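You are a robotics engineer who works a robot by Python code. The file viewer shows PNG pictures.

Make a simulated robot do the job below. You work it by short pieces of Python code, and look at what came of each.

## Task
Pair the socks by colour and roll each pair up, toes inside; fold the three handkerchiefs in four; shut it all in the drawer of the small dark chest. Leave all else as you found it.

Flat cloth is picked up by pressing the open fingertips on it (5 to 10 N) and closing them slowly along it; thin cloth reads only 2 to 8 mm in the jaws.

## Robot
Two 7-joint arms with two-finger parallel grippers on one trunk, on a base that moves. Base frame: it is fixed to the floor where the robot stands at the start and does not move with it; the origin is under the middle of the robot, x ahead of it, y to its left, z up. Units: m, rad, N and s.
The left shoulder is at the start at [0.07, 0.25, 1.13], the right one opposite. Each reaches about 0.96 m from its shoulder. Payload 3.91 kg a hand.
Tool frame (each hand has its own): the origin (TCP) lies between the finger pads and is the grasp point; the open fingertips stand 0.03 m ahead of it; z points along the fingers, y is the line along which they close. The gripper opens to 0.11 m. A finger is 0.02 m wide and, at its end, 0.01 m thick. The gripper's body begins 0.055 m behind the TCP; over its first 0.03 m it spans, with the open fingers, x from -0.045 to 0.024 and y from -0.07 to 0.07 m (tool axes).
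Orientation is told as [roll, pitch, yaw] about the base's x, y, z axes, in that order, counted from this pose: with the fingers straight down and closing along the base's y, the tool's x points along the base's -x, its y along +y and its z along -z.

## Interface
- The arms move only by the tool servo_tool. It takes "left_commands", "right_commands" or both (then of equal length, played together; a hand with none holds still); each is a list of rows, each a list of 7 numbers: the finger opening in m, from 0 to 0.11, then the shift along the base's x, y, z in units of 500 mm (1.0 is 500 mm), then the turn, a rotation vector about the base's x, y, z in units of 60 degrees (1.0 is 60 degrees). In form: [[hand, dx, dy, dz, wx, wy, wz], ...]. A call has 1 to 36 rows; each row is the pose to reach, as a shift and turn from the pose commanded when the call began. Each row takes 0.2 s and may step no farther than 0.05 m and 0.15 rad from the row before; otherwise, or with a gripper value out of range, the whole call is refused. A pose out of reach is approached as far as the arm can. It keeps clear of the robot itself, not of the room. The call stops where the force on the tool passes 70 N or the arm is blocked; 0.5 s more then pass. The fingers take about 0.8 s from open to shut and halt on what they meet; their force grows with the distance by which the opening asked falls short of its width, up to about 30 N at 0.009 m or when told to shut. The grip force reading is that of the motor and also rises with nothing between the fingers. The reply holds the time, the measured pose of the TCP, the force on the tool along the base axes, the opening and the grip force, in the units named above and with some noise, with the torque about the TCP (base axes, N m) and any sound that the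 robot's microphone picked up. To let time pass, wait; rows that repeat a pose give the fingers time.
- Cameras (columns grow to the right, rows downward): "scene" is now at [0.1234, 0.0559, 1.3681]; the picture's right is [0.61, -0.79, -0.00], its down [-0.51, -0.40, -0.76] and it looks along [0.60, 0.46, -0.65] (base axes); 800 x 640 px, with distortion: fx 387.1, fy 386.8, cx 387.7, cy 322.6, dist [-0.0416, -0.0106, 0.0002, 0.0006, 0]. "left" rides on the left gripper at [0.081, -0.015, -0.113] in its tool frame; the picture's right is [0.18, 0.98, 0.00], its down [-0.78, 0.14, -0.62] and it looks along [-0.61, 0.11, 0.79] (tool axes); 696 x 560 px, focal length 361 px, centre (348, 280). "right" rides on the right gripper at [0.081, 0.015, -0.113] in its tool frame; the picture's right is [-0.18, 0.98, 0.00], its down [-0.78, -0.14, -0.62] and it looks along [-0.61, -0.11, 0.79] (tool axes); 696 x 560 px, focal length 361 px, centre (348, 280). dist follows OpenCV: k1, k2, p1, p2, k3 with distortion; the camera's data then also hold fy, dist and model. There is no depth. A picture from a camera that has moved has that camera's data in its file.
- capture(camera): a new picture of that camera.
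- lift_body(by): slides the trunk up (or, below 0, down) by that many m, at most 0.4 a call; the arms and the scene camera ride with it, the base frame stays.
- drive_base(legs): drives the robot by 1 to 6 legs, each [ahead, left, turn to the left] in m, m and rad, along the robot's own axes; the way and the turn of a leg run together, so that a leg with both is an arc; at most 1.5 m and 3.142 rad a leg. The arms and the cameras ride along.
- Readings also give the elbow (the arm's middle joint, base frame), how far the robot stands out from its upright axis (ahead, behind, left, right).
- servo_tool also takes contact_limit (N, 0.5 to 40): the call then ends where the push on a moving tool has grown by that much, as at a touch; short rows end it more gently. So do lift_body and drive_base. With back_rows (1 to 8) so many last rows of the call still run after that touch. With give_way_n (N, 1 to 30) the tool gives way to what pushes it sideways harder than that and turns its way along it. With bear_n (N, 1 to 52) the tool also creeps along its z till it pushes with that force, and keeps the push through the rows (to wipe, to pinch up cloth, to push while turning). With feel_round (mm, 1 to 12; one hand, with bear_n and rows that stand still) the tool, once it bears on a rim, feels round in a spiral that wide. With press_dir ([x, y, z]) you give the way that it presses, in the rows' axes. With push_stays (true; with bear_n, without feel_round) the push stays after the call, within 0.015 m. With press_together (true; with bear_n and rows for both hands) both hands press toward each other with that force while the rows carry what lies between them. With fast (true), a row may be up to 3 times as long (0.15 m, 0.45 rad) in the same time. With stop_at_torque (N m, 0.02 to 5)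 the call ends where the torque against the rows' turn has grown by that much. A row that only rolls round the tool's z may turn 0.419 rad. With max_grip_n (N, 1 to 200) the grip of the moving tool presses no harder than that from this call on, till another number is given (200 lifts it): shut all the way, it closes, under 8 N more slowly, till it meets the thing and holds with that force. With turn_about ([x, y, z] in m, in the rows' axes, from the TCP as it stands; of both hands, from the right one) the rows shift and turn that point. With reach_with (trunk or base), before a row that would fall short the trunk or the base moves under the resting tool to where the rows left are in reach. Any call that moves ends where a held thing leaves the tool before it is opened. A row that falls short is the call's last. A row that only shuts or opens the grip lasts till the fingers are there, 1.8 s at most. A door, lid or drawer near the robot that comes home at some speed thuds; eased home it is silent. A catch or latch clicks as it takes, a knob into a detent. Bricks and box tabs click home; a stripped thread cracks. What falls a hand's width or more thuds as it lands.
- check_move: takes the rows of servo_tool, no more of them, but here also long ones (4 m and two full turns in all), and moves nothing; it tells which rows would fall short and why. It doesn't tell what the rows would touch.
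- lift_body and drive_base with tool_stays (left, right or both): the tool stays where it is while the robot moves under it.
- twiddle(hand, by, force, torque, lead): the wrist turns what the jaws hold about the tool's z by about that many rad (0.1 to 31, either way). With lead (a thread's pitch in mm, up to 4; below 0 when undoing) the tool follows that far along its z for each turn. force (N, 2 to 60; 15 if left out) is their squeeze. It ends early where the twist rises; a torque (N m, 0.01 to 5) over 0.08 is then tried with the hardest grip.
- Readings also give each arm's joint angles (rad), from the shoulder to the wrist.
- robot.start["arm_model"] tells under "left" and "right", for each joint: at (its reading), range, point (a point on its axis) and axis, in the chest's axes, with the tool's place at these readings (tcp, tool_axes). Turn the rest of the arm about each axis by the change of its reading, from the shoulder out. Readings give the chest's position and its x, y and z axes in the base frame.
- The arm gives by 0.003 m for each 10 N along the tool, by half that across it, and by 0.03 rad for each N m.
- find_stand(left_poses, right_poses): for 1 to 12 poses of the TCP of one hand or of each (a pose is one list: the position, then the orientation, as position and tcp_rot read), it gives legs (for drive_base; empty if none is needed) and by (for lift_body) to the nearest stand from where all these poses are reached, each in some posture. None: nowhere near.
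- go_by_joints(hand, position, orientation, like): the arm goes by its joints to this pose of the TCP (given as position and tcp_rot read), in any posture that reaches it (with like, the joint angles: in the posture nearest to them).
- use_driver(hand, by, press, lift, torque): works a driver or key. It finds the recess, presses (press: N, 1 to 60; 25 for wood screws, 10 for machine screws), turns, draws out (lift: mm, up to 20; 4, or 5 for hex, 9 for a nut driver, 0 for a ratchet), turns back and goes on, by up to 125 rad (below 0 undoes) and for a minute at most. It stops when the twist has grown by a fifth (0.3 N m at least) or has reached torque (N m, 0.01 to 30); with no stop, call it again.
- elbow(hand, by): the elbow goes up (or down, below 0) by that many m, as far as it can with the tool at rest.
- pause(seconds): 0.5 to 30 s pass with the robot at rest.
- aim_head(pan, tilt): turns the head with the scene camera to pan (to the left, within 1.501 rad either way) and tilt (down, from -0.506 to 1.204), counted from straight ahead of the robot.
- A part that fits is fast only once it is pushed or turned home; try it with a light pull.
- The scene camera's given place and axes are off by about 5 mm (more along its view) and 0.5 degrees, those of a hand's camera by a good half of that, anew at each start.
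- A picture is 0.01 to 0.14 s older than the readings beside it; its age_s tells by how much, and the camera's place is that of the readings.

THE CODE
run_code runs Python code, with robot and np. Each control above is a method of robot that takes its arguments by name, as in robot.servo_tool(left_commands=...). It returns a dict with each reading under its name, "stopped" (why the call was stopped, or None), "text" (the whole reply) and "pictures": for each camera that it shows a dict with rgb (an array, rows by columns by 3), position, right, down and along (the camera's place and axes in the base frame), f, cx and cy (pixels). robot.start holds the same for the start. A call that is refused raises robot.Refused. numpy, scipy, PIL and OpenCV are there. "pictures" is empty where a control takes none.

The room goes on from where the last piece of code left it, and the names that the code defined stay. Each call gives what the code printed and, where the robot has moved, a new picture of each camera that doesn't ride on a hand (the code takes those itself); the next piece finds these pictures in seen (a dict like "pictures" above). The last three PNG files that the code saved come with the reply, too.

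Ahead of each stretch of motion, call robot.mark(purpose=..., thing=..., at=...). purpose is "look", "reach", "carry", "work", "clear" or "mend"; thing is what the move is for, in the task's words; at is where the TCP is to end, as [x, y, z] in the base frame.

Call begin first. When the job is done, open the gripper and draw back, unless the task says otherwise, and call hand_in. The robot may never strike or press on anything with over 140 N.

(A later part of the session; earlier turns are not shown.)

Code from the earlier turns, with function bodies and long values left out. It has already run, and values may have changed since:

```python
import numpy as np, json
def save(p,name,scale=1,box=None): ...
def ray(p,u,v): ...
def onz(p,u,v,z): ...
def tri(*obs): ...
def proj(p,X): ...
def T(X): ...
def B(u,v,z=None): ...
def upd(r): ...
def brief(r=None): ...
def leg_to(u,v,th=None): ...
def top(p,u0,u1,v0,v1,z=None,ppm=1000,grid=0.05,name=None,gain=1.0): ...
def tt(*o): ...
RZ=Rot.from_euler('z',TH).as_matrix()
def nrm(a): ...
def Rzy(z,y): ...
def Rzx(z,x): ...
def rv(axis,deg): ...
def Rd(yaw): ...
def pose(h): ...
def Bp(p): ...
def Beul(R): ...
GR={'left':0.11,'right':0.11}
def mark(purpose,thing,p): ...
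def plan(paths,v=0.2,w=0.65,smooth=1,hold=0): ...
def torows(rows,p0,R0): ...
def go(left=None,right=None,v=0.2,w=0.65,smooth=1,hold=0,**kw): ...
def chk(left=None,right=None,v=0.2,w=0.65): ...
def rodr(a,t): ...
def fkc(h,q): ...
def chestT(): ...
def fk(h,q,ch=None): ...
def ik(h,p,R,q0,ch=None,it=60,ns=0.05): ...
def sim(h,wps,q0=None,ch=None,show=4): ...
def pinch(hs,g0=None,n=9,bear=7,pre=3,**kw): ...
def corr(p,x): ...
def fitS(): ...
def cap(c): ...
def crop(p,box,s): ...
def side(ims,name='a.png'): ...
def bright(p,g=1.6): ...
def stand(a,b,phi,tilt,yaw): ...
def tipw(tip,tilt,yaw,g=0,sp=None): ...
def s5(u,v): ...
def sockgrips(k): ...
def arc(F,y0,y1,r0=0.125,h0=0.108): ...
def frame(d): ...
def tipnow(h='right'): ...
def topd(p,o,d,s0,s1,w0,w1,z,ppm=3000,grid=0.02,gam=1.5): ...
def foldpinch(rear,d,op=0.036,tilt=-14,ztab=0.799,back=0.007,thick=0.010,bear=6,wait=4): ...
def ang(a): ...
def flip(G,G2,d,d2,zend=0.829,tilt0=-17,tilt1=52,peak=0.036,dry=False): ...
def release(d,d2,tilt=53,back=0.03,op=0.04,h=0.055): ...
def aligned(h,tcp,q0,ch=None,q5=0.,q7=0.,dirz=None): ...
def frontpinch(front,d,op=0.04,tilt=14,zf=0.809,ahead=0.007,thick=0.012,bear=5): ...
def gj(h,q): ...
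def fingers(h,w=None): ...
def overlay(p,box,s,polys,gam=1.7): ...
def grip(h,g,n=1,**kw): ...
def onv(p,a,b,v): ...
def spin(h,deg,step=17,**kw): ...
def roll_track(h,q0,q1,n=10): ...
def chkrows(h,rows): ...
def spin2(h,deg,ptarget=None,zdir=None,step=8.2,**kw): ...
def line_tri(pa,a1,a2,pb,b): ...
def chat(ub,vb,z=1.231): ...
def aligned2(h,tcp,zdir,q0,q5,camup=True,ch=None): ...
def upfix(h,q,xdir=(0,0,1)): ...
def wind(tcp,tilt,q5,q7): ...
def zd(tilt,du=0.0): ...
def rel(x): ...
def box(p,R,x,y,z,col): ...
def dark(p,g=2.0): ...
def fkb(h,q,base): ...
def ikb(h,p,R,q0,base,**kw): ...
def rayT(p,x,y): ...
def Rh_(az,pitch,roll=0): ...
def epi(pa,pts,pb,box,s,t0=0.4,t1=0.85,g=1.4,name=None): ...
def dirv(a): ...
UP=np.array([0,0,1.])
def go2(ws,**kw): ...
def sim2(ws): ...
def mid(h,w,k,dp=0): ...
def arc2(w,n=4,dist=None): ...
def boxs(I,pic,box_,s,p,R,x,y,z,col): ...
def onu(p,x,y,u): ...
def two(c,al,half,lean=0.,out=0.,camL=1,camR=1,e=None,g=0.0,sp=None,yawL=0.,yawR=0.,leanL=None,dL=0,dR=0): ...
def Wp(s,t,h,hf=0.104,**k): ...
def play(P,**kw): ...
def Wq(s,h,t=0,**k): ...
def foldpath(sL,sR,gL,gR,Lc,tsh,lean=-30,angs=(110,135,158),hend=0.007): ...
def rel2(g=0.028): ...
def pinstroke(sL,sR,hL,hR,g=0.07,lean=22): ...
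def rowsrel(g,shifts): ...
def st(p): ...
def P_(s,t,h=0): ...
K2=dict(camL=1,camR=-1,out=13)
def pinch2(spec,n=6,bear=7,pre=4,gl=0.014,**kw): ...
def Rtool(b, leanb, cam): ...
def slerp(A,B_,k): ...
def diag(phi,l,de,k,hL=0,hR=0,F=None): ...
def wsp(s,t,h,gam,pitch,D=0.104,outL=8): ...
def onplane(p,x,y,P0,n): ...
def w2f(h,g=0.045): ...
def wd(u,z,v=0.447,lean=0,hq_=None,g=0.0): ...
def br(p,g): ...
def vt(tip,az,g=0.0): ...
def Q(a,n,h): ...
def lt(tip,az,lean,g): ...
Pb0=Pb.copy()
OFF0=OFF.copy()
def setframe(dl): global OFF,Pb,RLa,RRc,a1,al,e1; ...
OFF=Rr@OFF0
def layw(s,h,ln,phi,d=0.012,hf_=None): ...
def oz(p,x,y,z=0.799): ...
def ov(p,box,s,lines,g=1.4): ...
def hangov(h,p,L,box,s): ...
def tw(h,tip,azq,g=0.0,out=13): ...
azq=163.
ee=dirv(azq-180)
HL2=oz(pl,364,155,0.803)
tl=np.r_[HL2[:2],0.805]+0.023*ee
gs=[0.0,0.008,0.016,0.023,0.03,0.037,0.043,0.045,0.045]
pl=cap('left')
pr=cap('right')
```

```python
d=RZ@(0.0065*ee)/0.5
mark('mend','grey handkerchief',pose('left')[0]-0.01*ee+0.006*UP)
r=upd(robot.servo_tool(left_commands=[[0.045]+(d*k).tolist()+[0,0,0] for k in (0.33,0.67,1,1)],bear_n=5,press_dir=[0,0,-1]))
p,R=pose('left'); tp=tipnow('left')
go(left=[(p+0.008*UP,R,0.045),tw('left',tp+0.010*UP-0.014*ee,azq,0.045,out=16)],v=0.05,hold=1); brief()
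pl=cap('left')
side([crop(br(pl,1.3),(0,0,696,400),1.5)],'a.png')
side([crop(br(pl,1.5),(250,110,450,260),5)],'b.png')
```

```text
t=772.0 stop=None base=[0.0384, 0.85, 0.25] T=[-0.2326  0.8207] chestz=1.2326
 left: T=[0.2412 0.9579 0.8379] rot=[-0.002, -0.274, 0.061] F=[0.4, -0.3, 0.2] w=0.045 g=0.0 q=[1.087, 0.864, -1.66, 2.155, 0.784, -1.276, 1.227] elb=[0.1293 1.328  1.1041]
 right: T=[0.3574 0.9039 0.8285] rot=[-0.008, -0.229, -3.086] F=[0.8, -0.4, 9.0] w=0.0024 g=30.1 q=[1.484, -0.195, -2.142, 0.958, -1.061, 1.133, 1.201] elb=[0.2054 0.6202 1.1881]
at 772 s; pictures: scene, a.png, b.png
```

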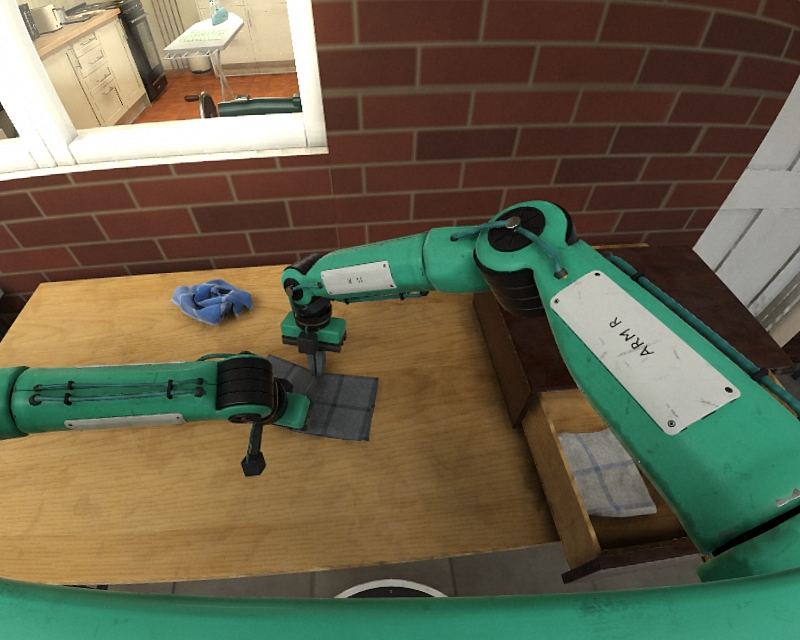

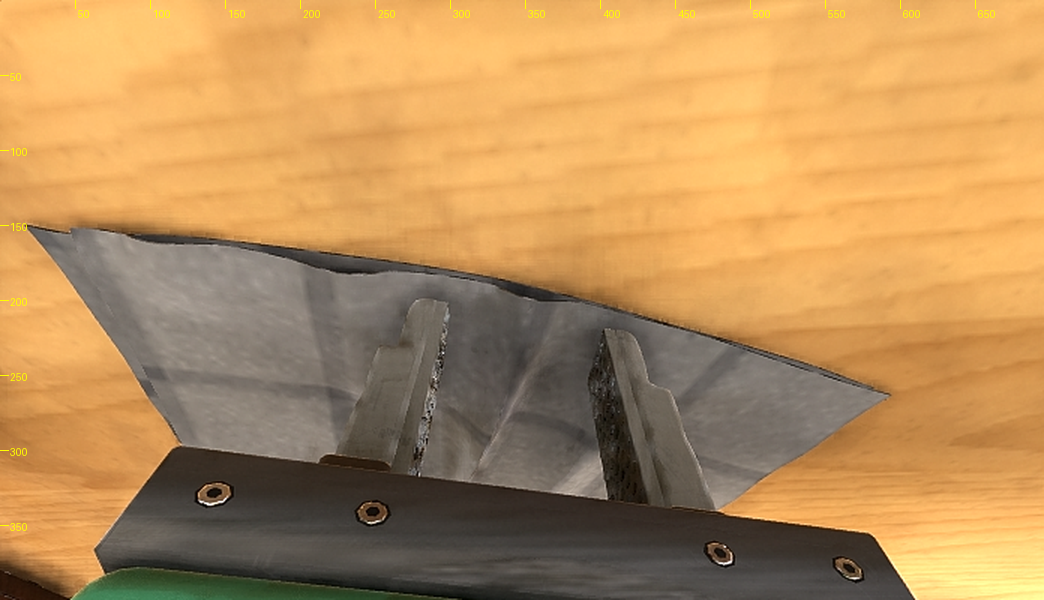

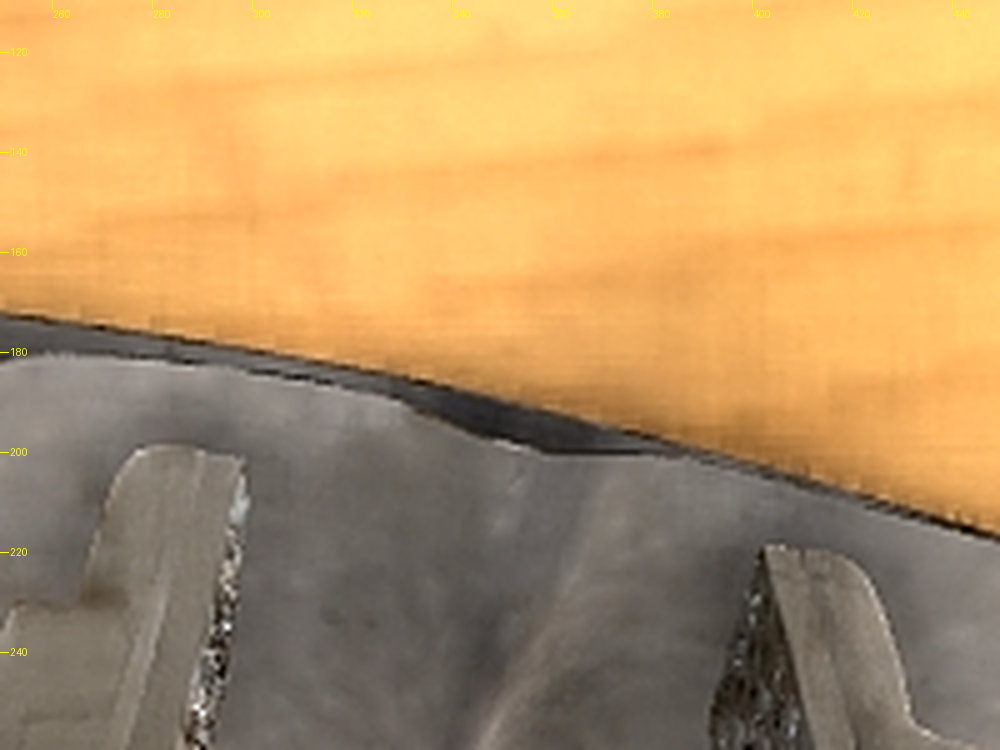

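```python
p,R=pose('right')
mark('mend','grey handkerchief',p+0.035*UP+0.004*ee)
go(right=[(p+0.035*UP+0.004*ee,R,0.0)],v=0.05,hold=1); brief()
pl=cap('left'); pr=cap('right'); ps=cap('scene')
side([crop(br(pl,1.3),(0,0,696,400),1),crop(br(pr,1.3),(0,0,696,400),1)],'a.png')
side([crop(br(pl,1.6),(230,130,470,330),4.2)],'b.png')
```

```text
t=773.6 stop=None base=[0.0384, 0.85, 0.25] T=[-0.2326  0.8207] chestz=1.2325
 left: T=[0.2418 0.9579 0.8377] rot=[-0.002, -0.274, 0.059] F=[0.6, -0.1, -0.1] w=0.045 g=0.0 q=[1.089, 0.864, -1.66, 2.157, 0.784, -1.276, 1.227] elb=[0.1293 1.328  1.1041]
 right: T=[0.3607 0.9029 0.8606] rot=[-0.005, -0.231, -3.086] F=[0.4, -0.4, -0.1] w=0.0021 g=30.2 q=[1.539, -0.178, -2.115, 1.004, -1.045, 1.164, 1.218] elb=[0.2086 0.6138 1.2101]
at 774 s; pictures: scene, a.png, b.png
```

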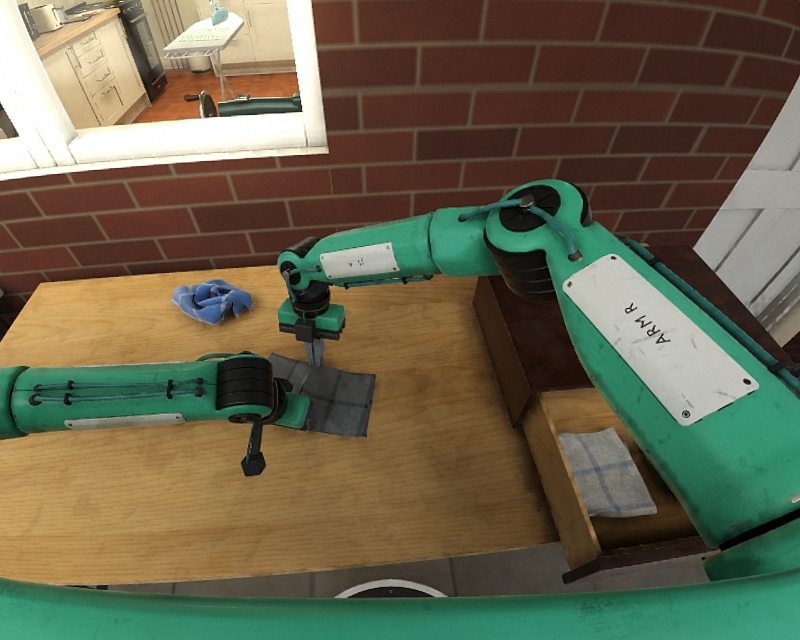

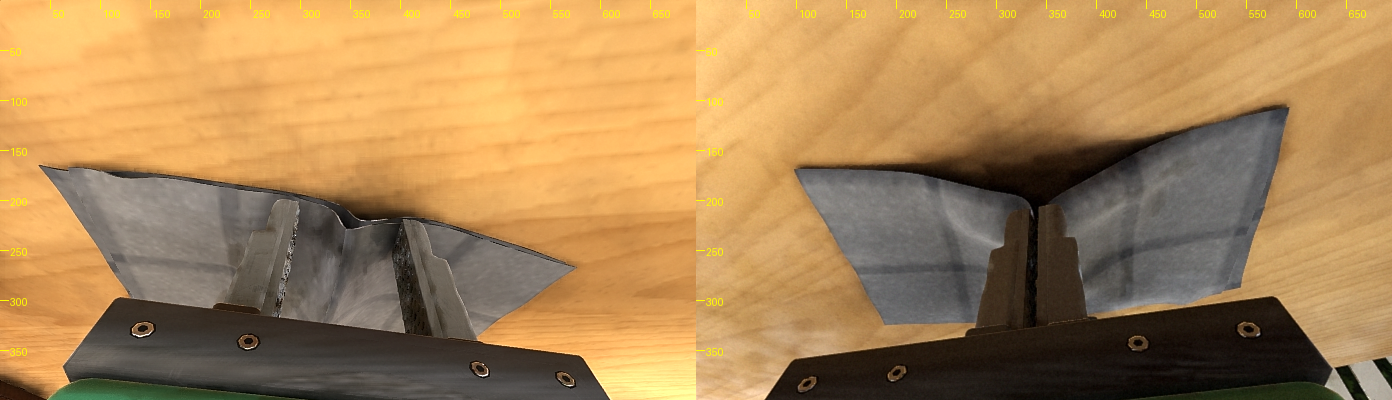

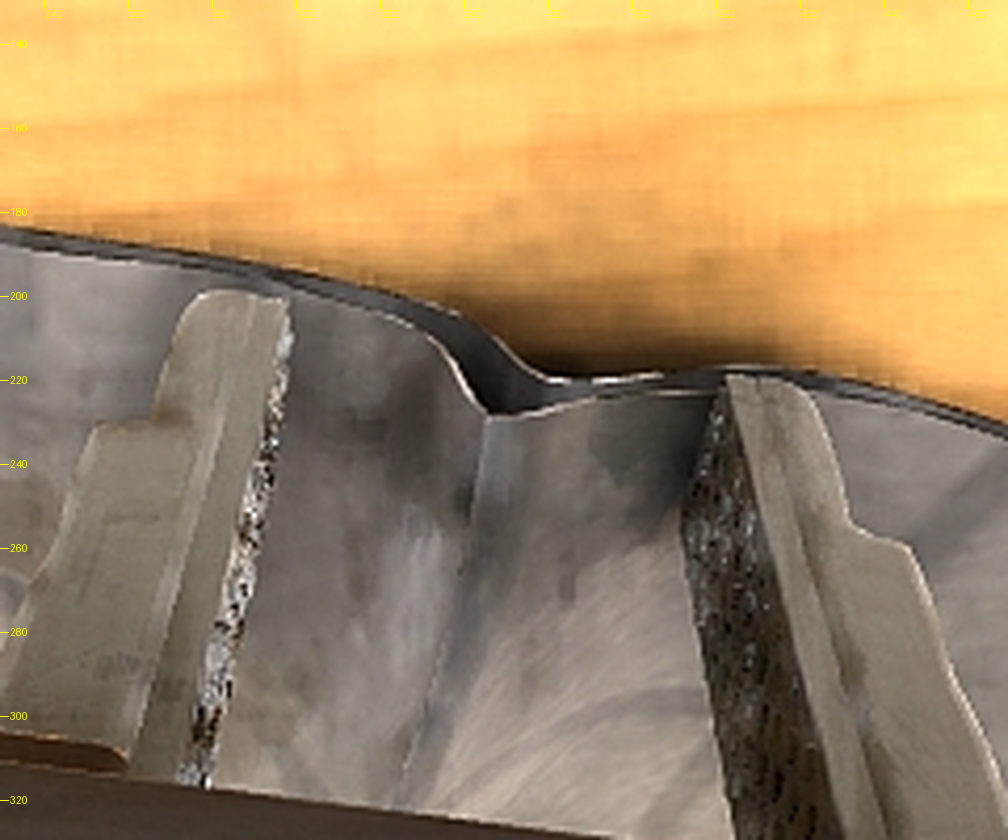

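```python
h1=oz(pl,292,193,0.801); h2=oz(pl,410,218,0.801); hm=(h1+h2)/2; tp=tipnow('left'); print(h1,h2,tp,(tp-hm)@ee)
tl=tp+((hm-tp)@ee+0.016)*ee; tl[2]=0.805
mark('mend','grey handkerchief',tl+0.025*UP)
go(left=[tw('left',tl+0.004*UP,azq,0.045),tw('left',tl,azq,0.045)],v=0.04,smooth=0)
r=pinch2({'left':[0,0,0]},n=5,bear=7,pre=3,press_dir=[0,0,-1],max_grip_n=26); brief()
pl=cap('left'); pr=cap('right')
side([crop(br(pl,1.3),(0,0,696,400),1),crop(br(pr,1.3),(0,0,696,400),1)],'a.png')
side([crop(br(pl,1.5),(250,110,450,260),5)],'b.png')
```

```text
[0.2339 0.9325 0.801 ] [0.2526 0.9839 0.801 ] [0.2495 0.9555 0.8088] 0.006764742327621503
t=777.2 stop=None base=[0.0384, 0.85, 0.25] T=[-0.2326  0.8207] chestz=1.2326
 left: T=[0.2519 0.9538 0.8304] rot=[0.003, -0.232, 0.053] F=[0.6, -1.0, 7.1] w=0.003 g=29.4 q=[1.093, 0.836, -1.653, 2.1, 0.841, -1.276, 1.182] elb=[0.137  1.3197 1.1011]
 right: T=[0.3605 0.9024 0.8601] rot=[-0.007, -0.23, -3.086] F=[0.2, -0.2, -0.3] w=0.0021 g=29.5 q=[1.538, -0.178, -2.117, 1.002, -1.045, 1.164, 1.218] elb=[0.2086 0.6138 1.2101]
at 777 s; pictures: scene, a.png, b.png
```

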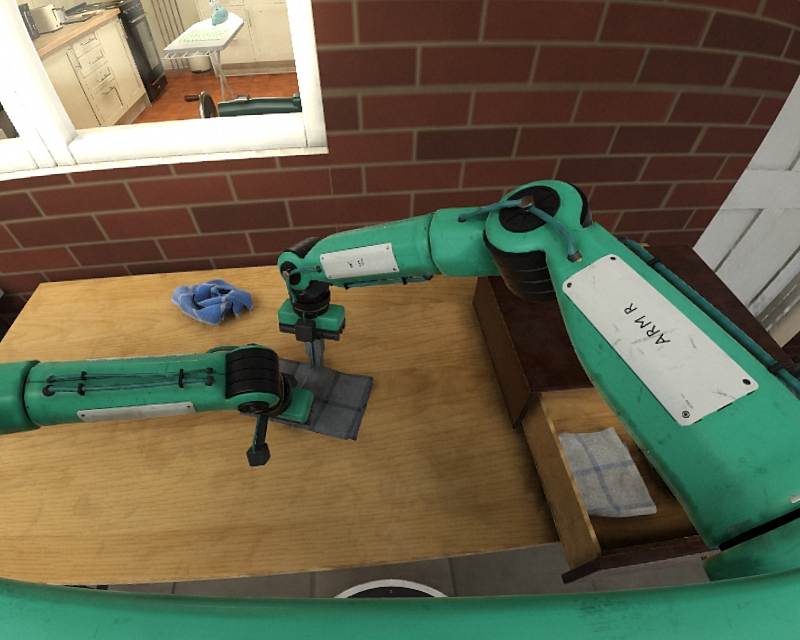

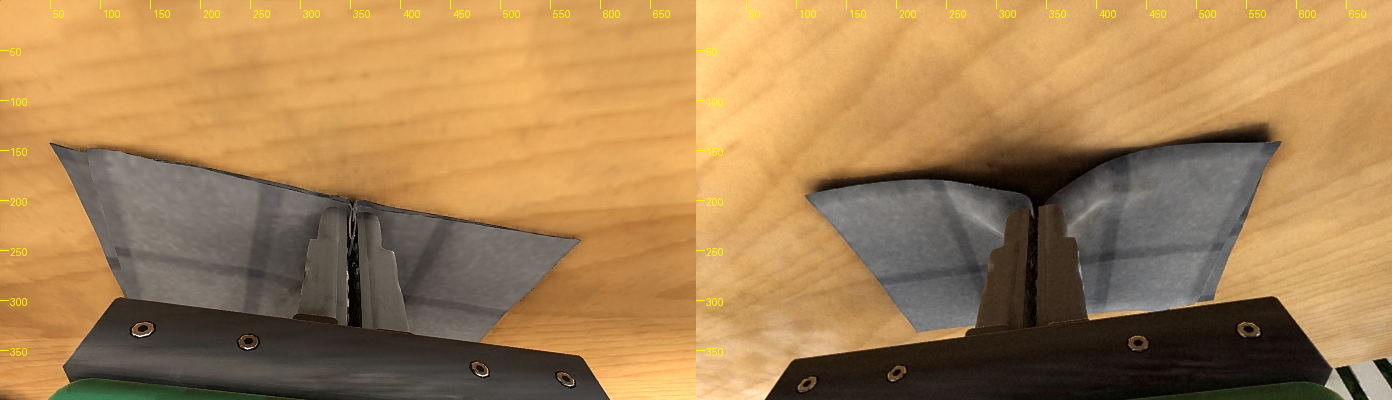

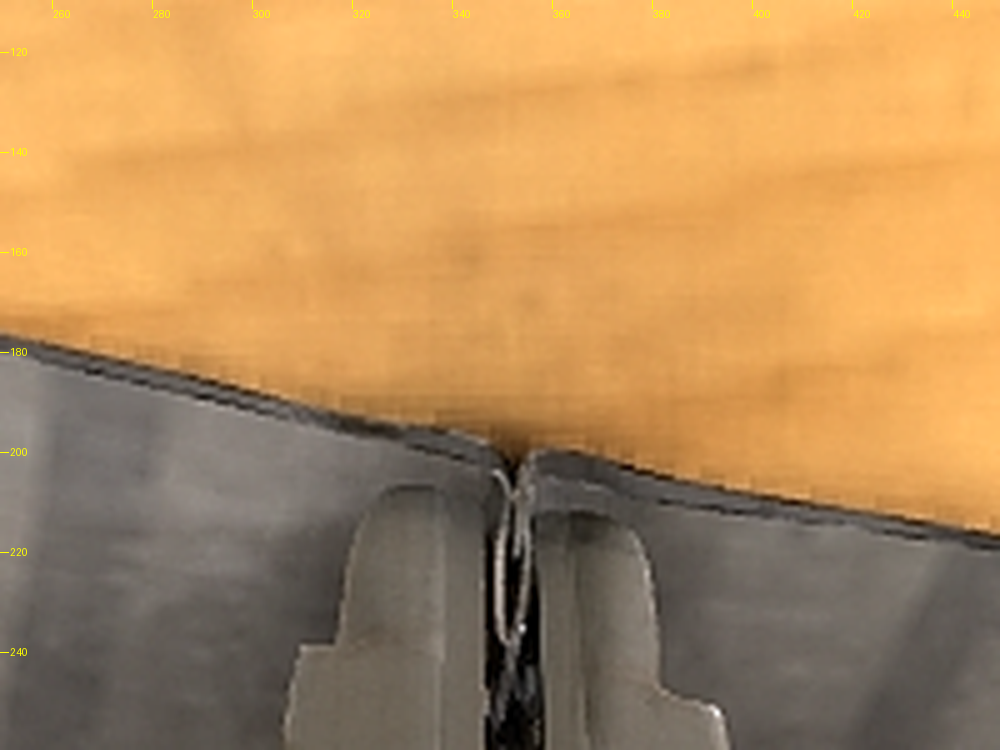

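```python
aa=dirv(azq-90)
print([np.round((oz(pl,*xy,0.801)-tipnow('left'))@aa,4) for xy in((50,143),(88,149),(581,240))],[np.round((oz(pr,*xy,0.806)-tipnow('right'))@aa,4) for xy in((110,195),(585,142))])
tL=tipnow('left')+OFF; tR=tipnow('right'); print(tL,tR,np.linalg.norm(tL-tR),np.degrees(np.arctan2(*(tL-tR)[1::-1])))
```

```text
[np.float64(-0.1166), np.float64(-0.1032), np.float64(0.105)] [np.float64(0.1105), np.float64(-0.1116)]
[0.249  0.9463 0.8032] [0.354  0.9046 0.8309] 0.11631193127513276 158.3298314449071
at 777 s; pictures: none, as the robot has not moved
```

```python
hq=0.054
c=(tL+tR)/2; c[2]=0.798
ws=[two(c+0.036*UP,159,hq,**K2),two(c+0.08*UP,160,hq,**K2),two(c+0.165*UP,161,hq,**K2)]
mark('work','grey handkerchief',ws[-1]['right'][0])
go2(ws,v=0.08,hold=2); brief()
ps=cap('scene'); pl=cap('left'); pr=cap('right')
side([crop(br(pl,1.4),(220,40,480,300),2.3),crop(br(pr,1.4),(220,40,480,300),2.3)],'a.png')
side([crop(br(ps,1.6),(200,270,400,450),5)],'c.png')
```

```text
t=780.1 stop=None base=[0.0384, 0.85, 0.25] T=[-0.2326  0.8207] chestz=1.2323
 left: T=[0.2538 0.952  0.9877] rot=[-0.002, -0.221, 0.023] F=[0.6, -0.4, -0.4] w=0.003 g=29.8 q=[1.333, 0.88, -1.482, 2.255, 1.189, -1.499, 1.14] elb=[0.1503 1.3298 1.171 ]
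 right: T=[0.3598 0.9062 0.9925] rot=[0.007, -0.23, -3.117] F=[0.3, -0.7, -0.2] w=0.0021 g=29.5 q=[1.745, -0.126, -2.009, 1.129, -0.97, 1.297, 1.316] elb=[0.2068 0.5943 1.2932]
at 781 s; pictures: scene, a.png, c.png
```

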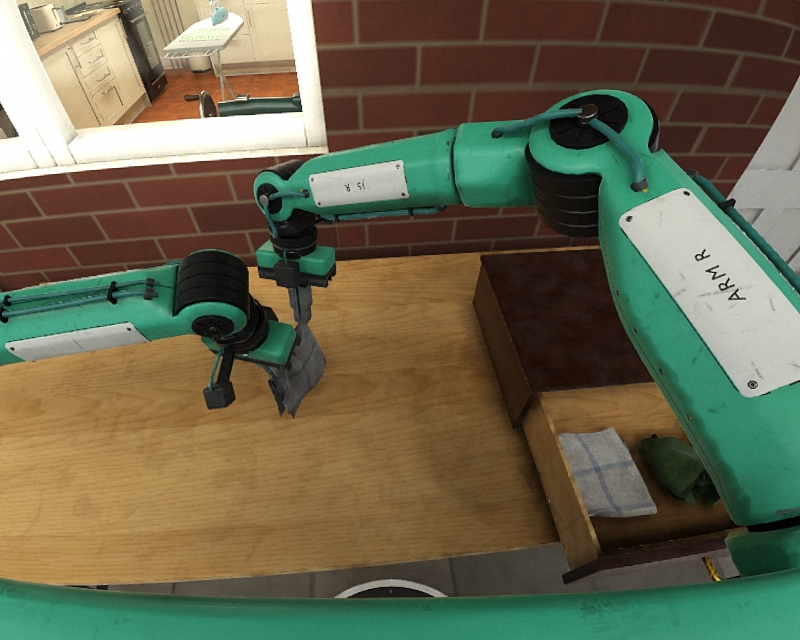

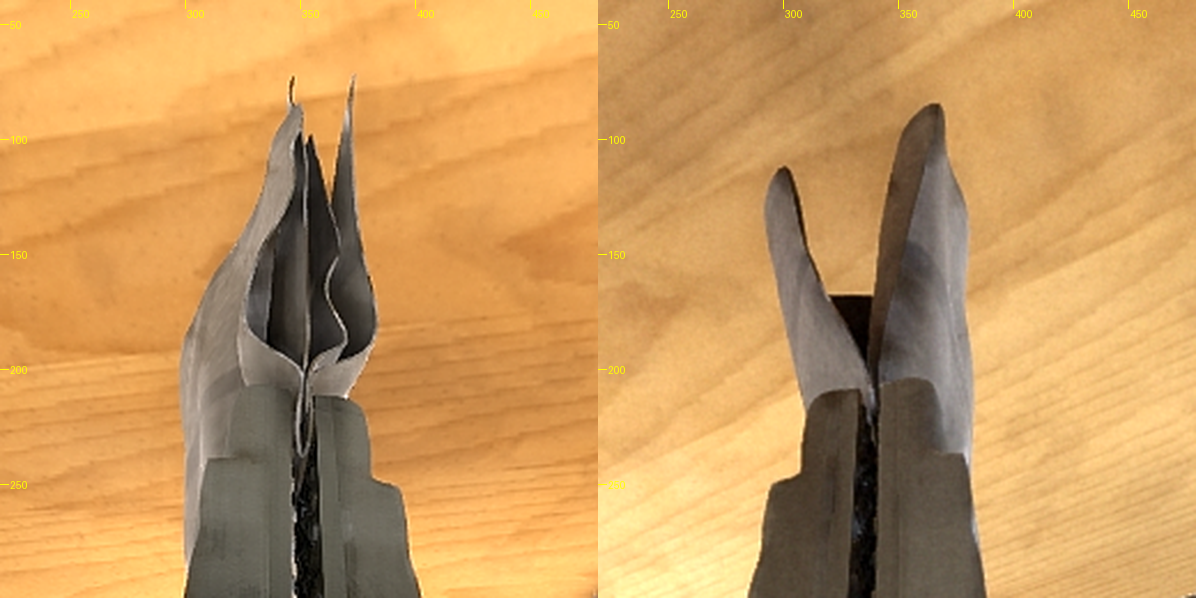

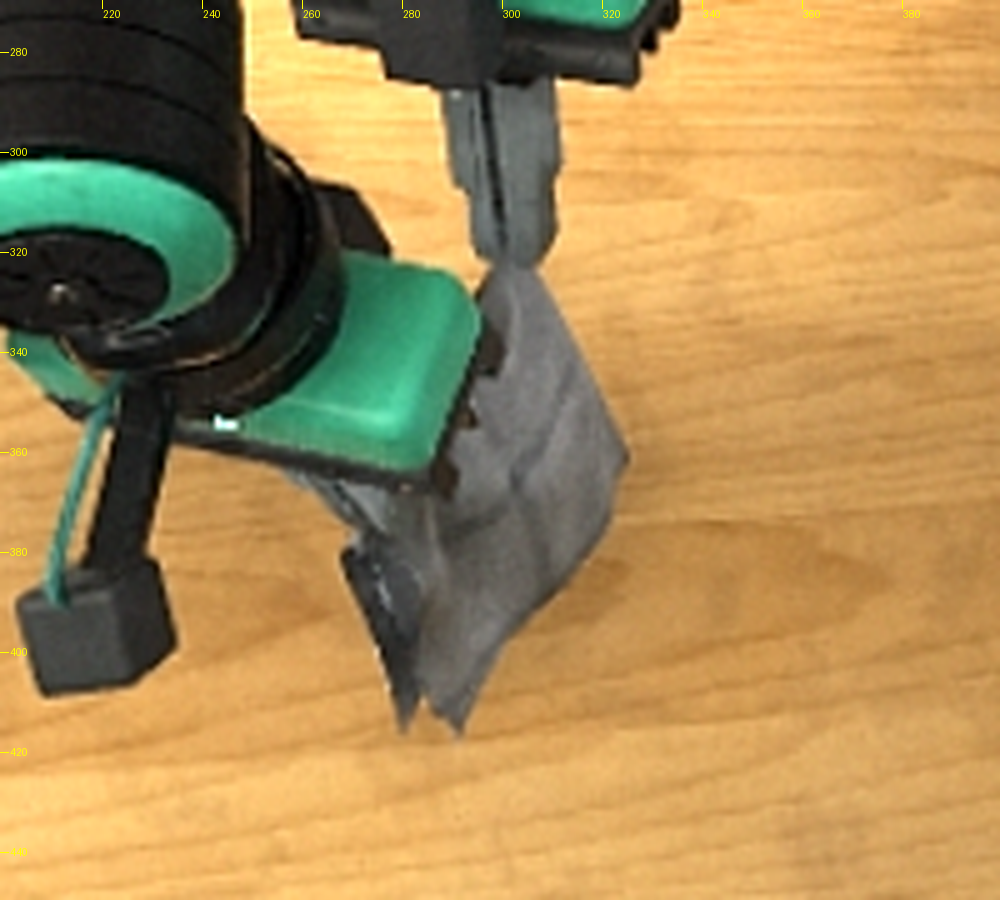

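```python
mark('carry','grey handkerchief',[0.155,0.39,1.03])
r=upd(robot.drive_base(legs=[[0,0,-0.25]])); print(r['stopped']); brief()
OFF=OFF0.copy(); Pb=Pb0.copy(); al=58; e1=dirv(-32); a1=dirv(58)
tL=tipnow('left')+OFF; tR=tipnow('right'); print(tL,tR,np.linalg.norm(tL-tR),np.degrees(np.arctan2(*(tL-tR)[1::-1])))
hq=0.052
ws=[two([0.25,0.72,1.045],125,0.0535,**K2), two([0.17,0.59,1.065],102,0.0525,**K2), wd(0.15,1.06), wd(0.16,1.0,v=0.445)]
sim2(ws)
```

```text
None
t=782.1 stop=None base=[0.0382, 0.8503, 0.006] T=[-0.2326  0.8211] chestz=1.2323
 left: T=[0.2717 0.829  0.9875] rot=[-0.003, -0.223, -0.225] F=[0.7, -0.3, -0.5] w=0.003 g=29.7 q=[1.332, 0.881, -1.482, 2.257, 1.189, -1.497, 1.14] elb=[0.2639 1.2211 1.1709]
 right: T=[0.3624 0.759  0.9921] rot=[0.007, -0.229, 2.918] F=[0.0, -0.3, 0.2] w=0.0021 g=30.2 q=[1.745, -0.127, -2.009, 1.127, -0.97, 1.297, 1.316] elb=[0.1379 0.4939 1.293 ]
[0.2667 0.8223 0.9602] [0.3566 0.7625 0.9629] 0.1079723288547961 146.3651151977801
left
   [0.226 0.772 1.072] q [ 1.52  0.73 -1.43  2.27  1.42 -1.54  0.92] err 0.000 0.00 elb [0.3  1.16 1.22]
   [0.168 0.651 1.092] q [ 1.61  0.38 -1.48  2.1   1.51 -1.47  0.71] err 0.000 0.00 elb [0.32 1.03 1.25]
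   [0.16  0.507 1.088] q [ 1.65  0.02 -1.54  1.65  1.58 -1.46  0.41] err 0.000 0.00 elb [0.29 0.88 1.26]
   [0.17  0.505 1.028] q [ 1.57  0.02 -1.62  1.63  1.51 -1.38  0.39] err 0.000 0.00 elb [0.29 0.88 1.23]
right
   [0.285 0.671 1.074] q [ 1.91  0.23 -1.94  1.6  -1.01  1.23  1.8 ] err 0.000 0.00 elb [0.08 0.36 1.36]
   [0.182 0.532 1.094] q [ 2.    0.71 -1.96  2.   -1.13  1.22  2.16] err 0.000 0.00 elb [-0.06  0.23  1.36]
   [0.15  0.386 1.089] q [ 1.93  1.08 -1.91  1.96 -1.16  1.35  2.03] err 0.000 0.00 elb [-0.18  0.17  1.3 ]
   [0.16  0.384 1.029] q [ 1.79  1.06 -1.9   1.93 -1.25  1.26  2.01] err 0.000 0.00 elb [-0.17  0.17  1.27]
at 782 s; pictures: scene
```

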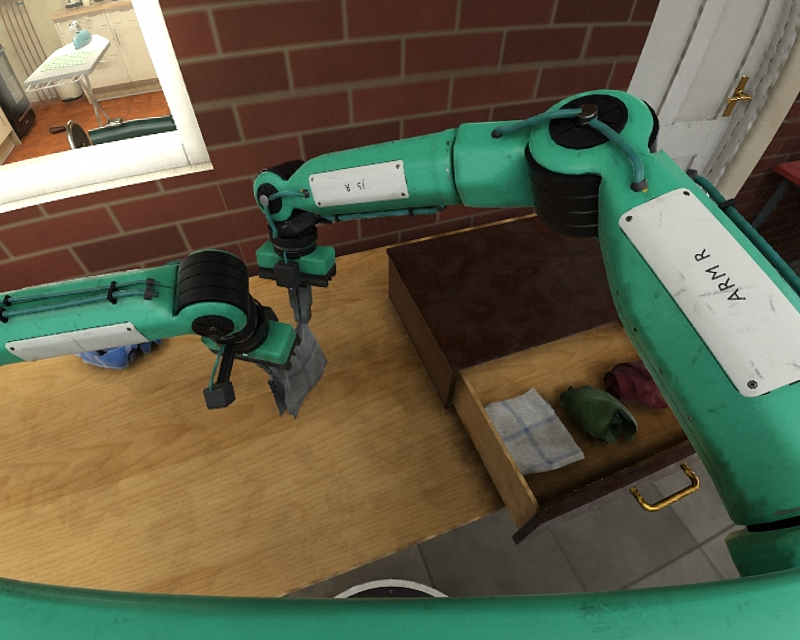

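```python
hq=0.051
ws=[two([0.25,0.71,1.05],125,0.0535,**K2), two([0.16,0.59,1.068],102,0.052,**K2), wd(0.13,1.062), wd(0.135,1.015,v=0.445), wd(0.153,0.975,v=0.445)]
mark('carry','grey handkerchief',ws[-1]['right'][0])
go2(ws,v=0.14,w=0.5,hold=2); brief()
ps=cap('scene'); pl=cap('left'); pr=cap('right')
side([crop(br(pl,1.6),(120,0,580,400),1.4),crop(br(pr,1.6),(120,0,580,400),1.4)],'a.png')
side([crop(br(ps,1.7),(440,280,660,520),4)],'c.png')
```

```text
t=788.7 stop=None base=[0.0383, 0.8503, 0.006] T=[-0.2325  0.8211] chestz=1.2328
 left: T=[0.1626 0.5027 1.0022] rot=[0.002, -0.16, -1.215] F=[0.8, -0.7, -0.3] w=0.003 g=29.6 q=[1.438, 0.017, -1.541, 1.651, 1.372, -1.461, 0.41] elb=[0.2859 0.8847 1.1809]
 right: T=[0.1521 0.3837 1.0042] rot=[0.0, -0.299, 1.927] F=[-0.2, -0.4, -0.3] w=0.0021 g=30.2 q=[1.948, 1.025, -2.169, 1.955, -1.203, 1.115, 1.972] elb=[-0.1677  0.1755  1.3042]
at 789 s; pictures: scene, a.png, c.png
```

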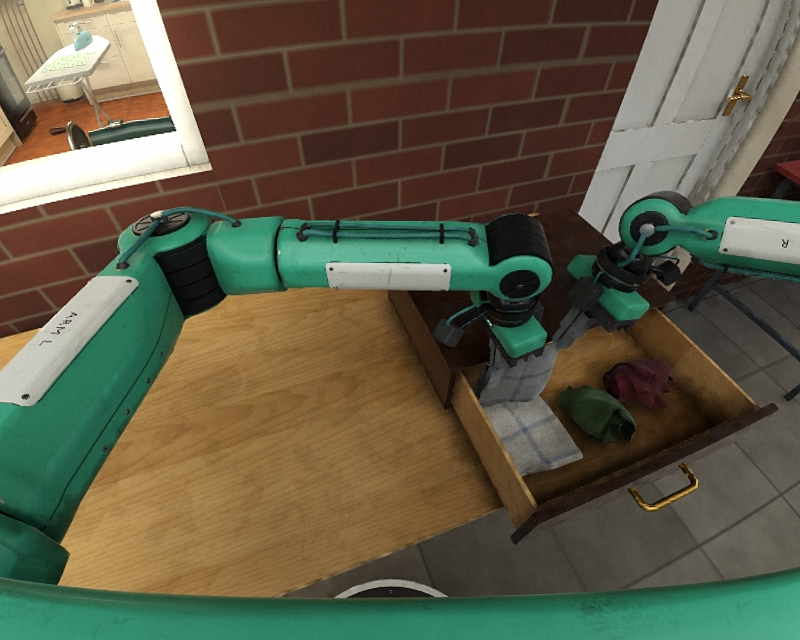

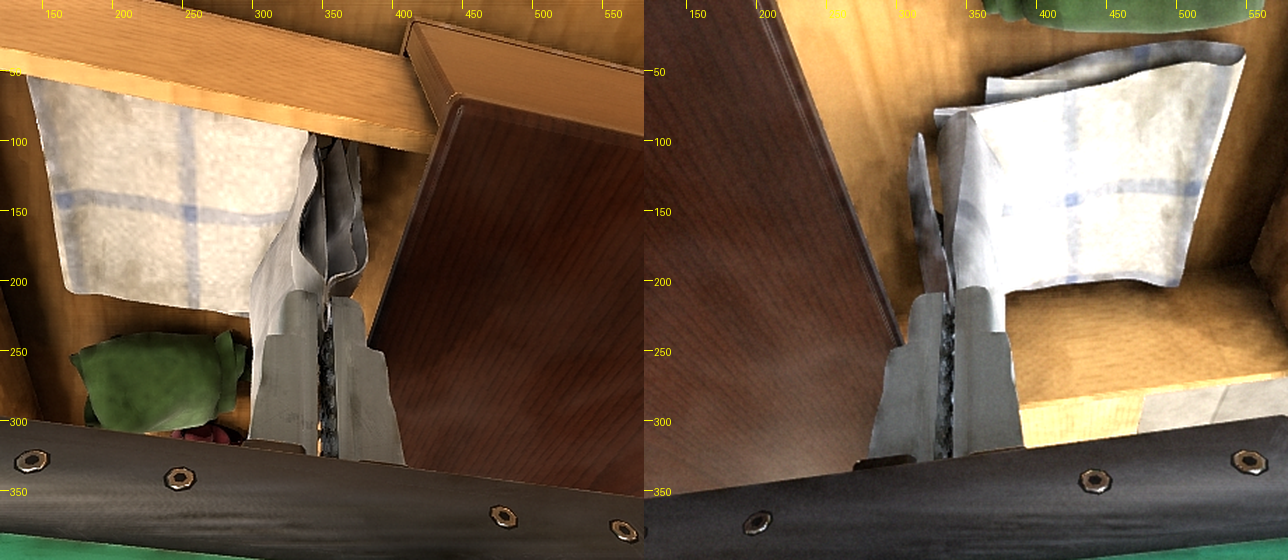

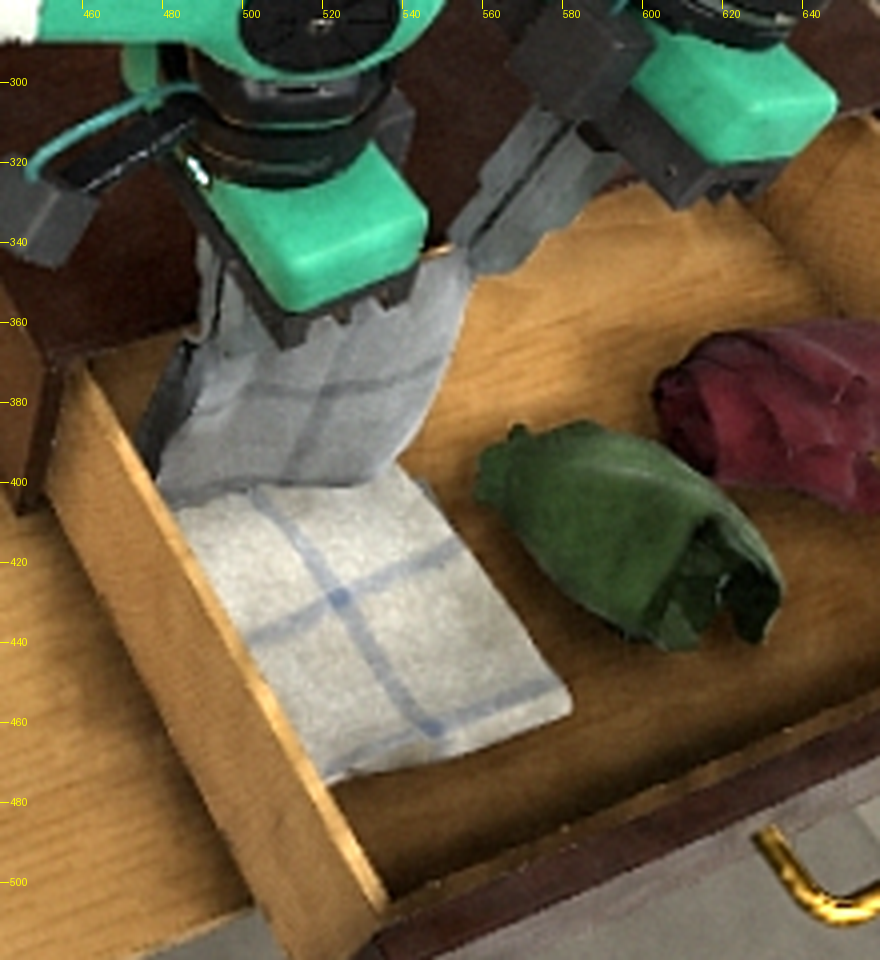

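```python
print('near wing crease corner',tt((ps,534,399),(pr,357,80)))
for z in (0.85,0.86,0.87): print(z,oz(ps,534,399,z),oz(ps,481,406,z), oz(pr,357,80,z), oz(pr,316,94,z))
print('white', [np.round(oz(pr,*xy,0.835),3) for xy in((326,78),(548,35),(503,203))])
```

```text
near wing crease corner (array([0.1385, 0.4017, 0.8302]), [0.0015, 0.0015])
0.85 [0.1323 0.4137 0.85  ] [0.154  0.5084 0.85  ] [0.137  0.3913 0.85  ] [0.165  0.3949 0.85  ]
0.86 [0.1284 0.4196 0.86  ] [0.1498 0.5127 0.86  ] [0.137  0.3864 0.86  ] [0.1638 0.3899 0.86  ]
0.87 [0.1245 0.4255 0.87  ] [0.1455 0.5171 0.87  ] [0.1369 0.3814 0.87  ] [0.1626 0.3848 0.87  ]
white [array([0.158, 0.393, 0.835]), array([0.013, 0.395, 0.835]), array([0.015, 0.541, 0.835])]
at 789 s; pictures: none, as the robot has not moved
```

```python
ws=[wd(u,z,v=0.445) for u,z in((0.153,0.955),(0.126,0.944),(0.099,0.923),(0.073,0.895),(0.051,0.871),(0.034,0.857))]
mark('carry','grey handkerchief',ws[-1]['right'][0])
go2(ws,v=0.085,hold=1); brief()
ps=cap('scene'); pl=cap('left'); pr=cap('right')
side([crop(br(pl,1.6),(120,0,696,400),1.15),crop(br(pr,1.6),(0,0,576,400),1.15)],'a.png')
side([crop(br(ps,1.7),(440,330,660,520),4)],'c.png')
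```

```text
t=792.0 stop=None base=[0.0383, 0.8503, 0.006] T=[-0.2325  0.8211] chestz=1.2329
 left: T=[0.0447 0.5039 0.8849] rot=[0.003, -0.152, -1.22] F=[0.5, -0.3, -0.2] w=0.003 g=30.1 q=[1.262, -0.115, -1.737, 1.716, 1.148, -1.372, 0.656] elb=[0.2471 0.8426 1.1099]
 right: T=[0.0342 0.3854 0.8854] rot=[0.0, -0.299, 1.916] F=[-0.2, -0.3, 0.1] w=0.0021 g=29.8 q=[1.623, 1.276, -2.135, 2.159, -1.573, 0.986, 2.033] elb=[-0.2554  0.1598  1.2291]
at 792 s; pictures: scene, a.png, c.png
```

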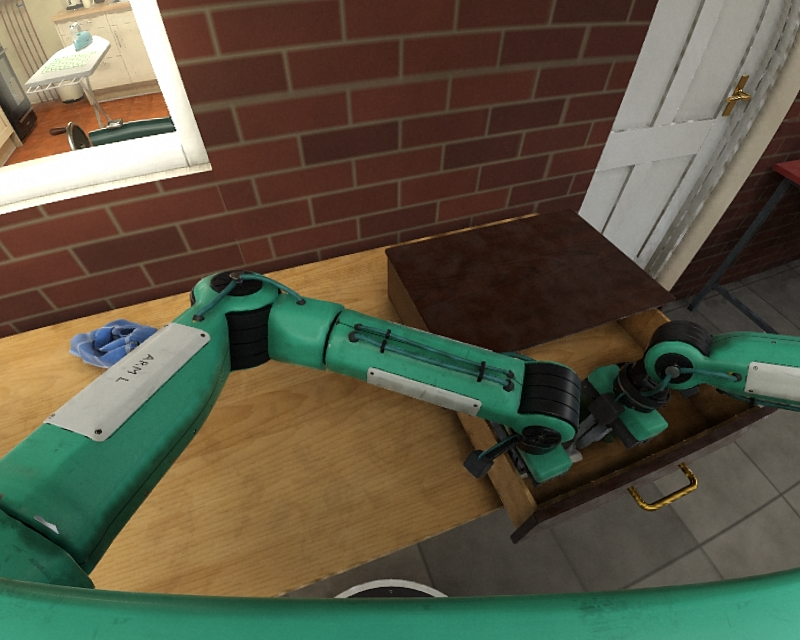

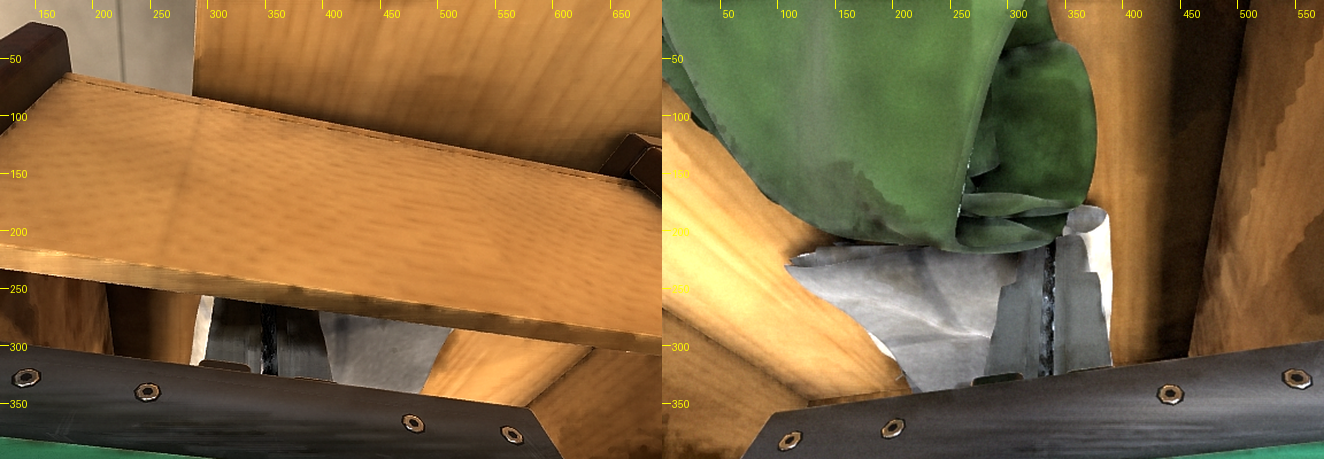

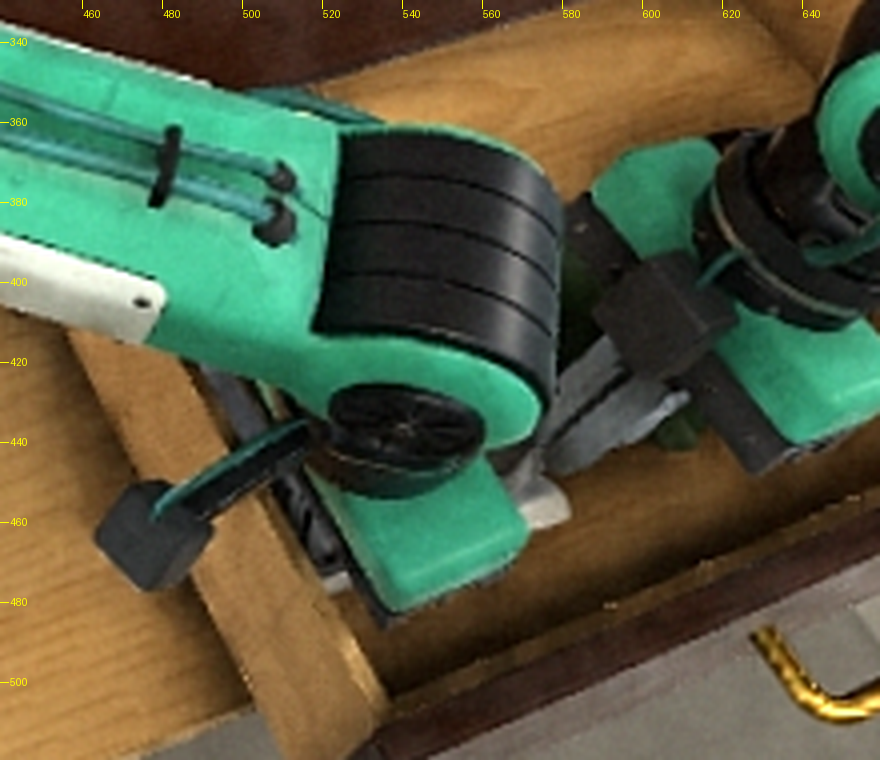

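```python
ws=[wd(0.033,0.858,v=0.445,g=0.012),wd(0.031,0.864,v=0.445,g=0.024),wd(0.031,0.90,v=0.445,g=0.026),wd(0.05,0.985,v=0.45,hq_=0.058,g=0.03)]
mark('clear','grey handkerchief',ws[-1]['right'][0])
go2(ws,v=0.09,smooth=0,hold=1); brief()
ps=cap('scene'); pl=cap('left'); pr=cap('right')
side([crop(br(pl,1.4),(120,0,696,400),1.15),crop(br(pr,1.4),(0,0,576,400),1.15)],'a.png')
side([crop(br(ps,1.7),(440,330,660,520),4)],'c.png')
```

```text
t=794.2 stop=None base=[0.0383, 0.8503, 0.006] T=[-0.2325  0.8211] chestz=1.232
 left: T=[0.0608 0.5154 1.0128] rot=[-0.005, -0.161, -1.218] F=[0.4, -0.5, -0.1] w=0.0303 g=0.1 q=[1.428, -0.072, -1.538, 1.826, 1.344, -1.518, 0.661] elb=[0.2713 0.8528 1.1758]
 right: T=[0.0501 0.383  1.014 ] rot=[0.004, -0.293, 1.925] F=[-0.2, -0.6, -0.2] w=0.0312 g=0.0 q=[1.859, 1.325, -1.995, 2.22, -1.342, 1.272, 2.047] elb=[-0.2767  0.1614  1.2571]
at 794 s; pictures: scene, a.png, c.png
```

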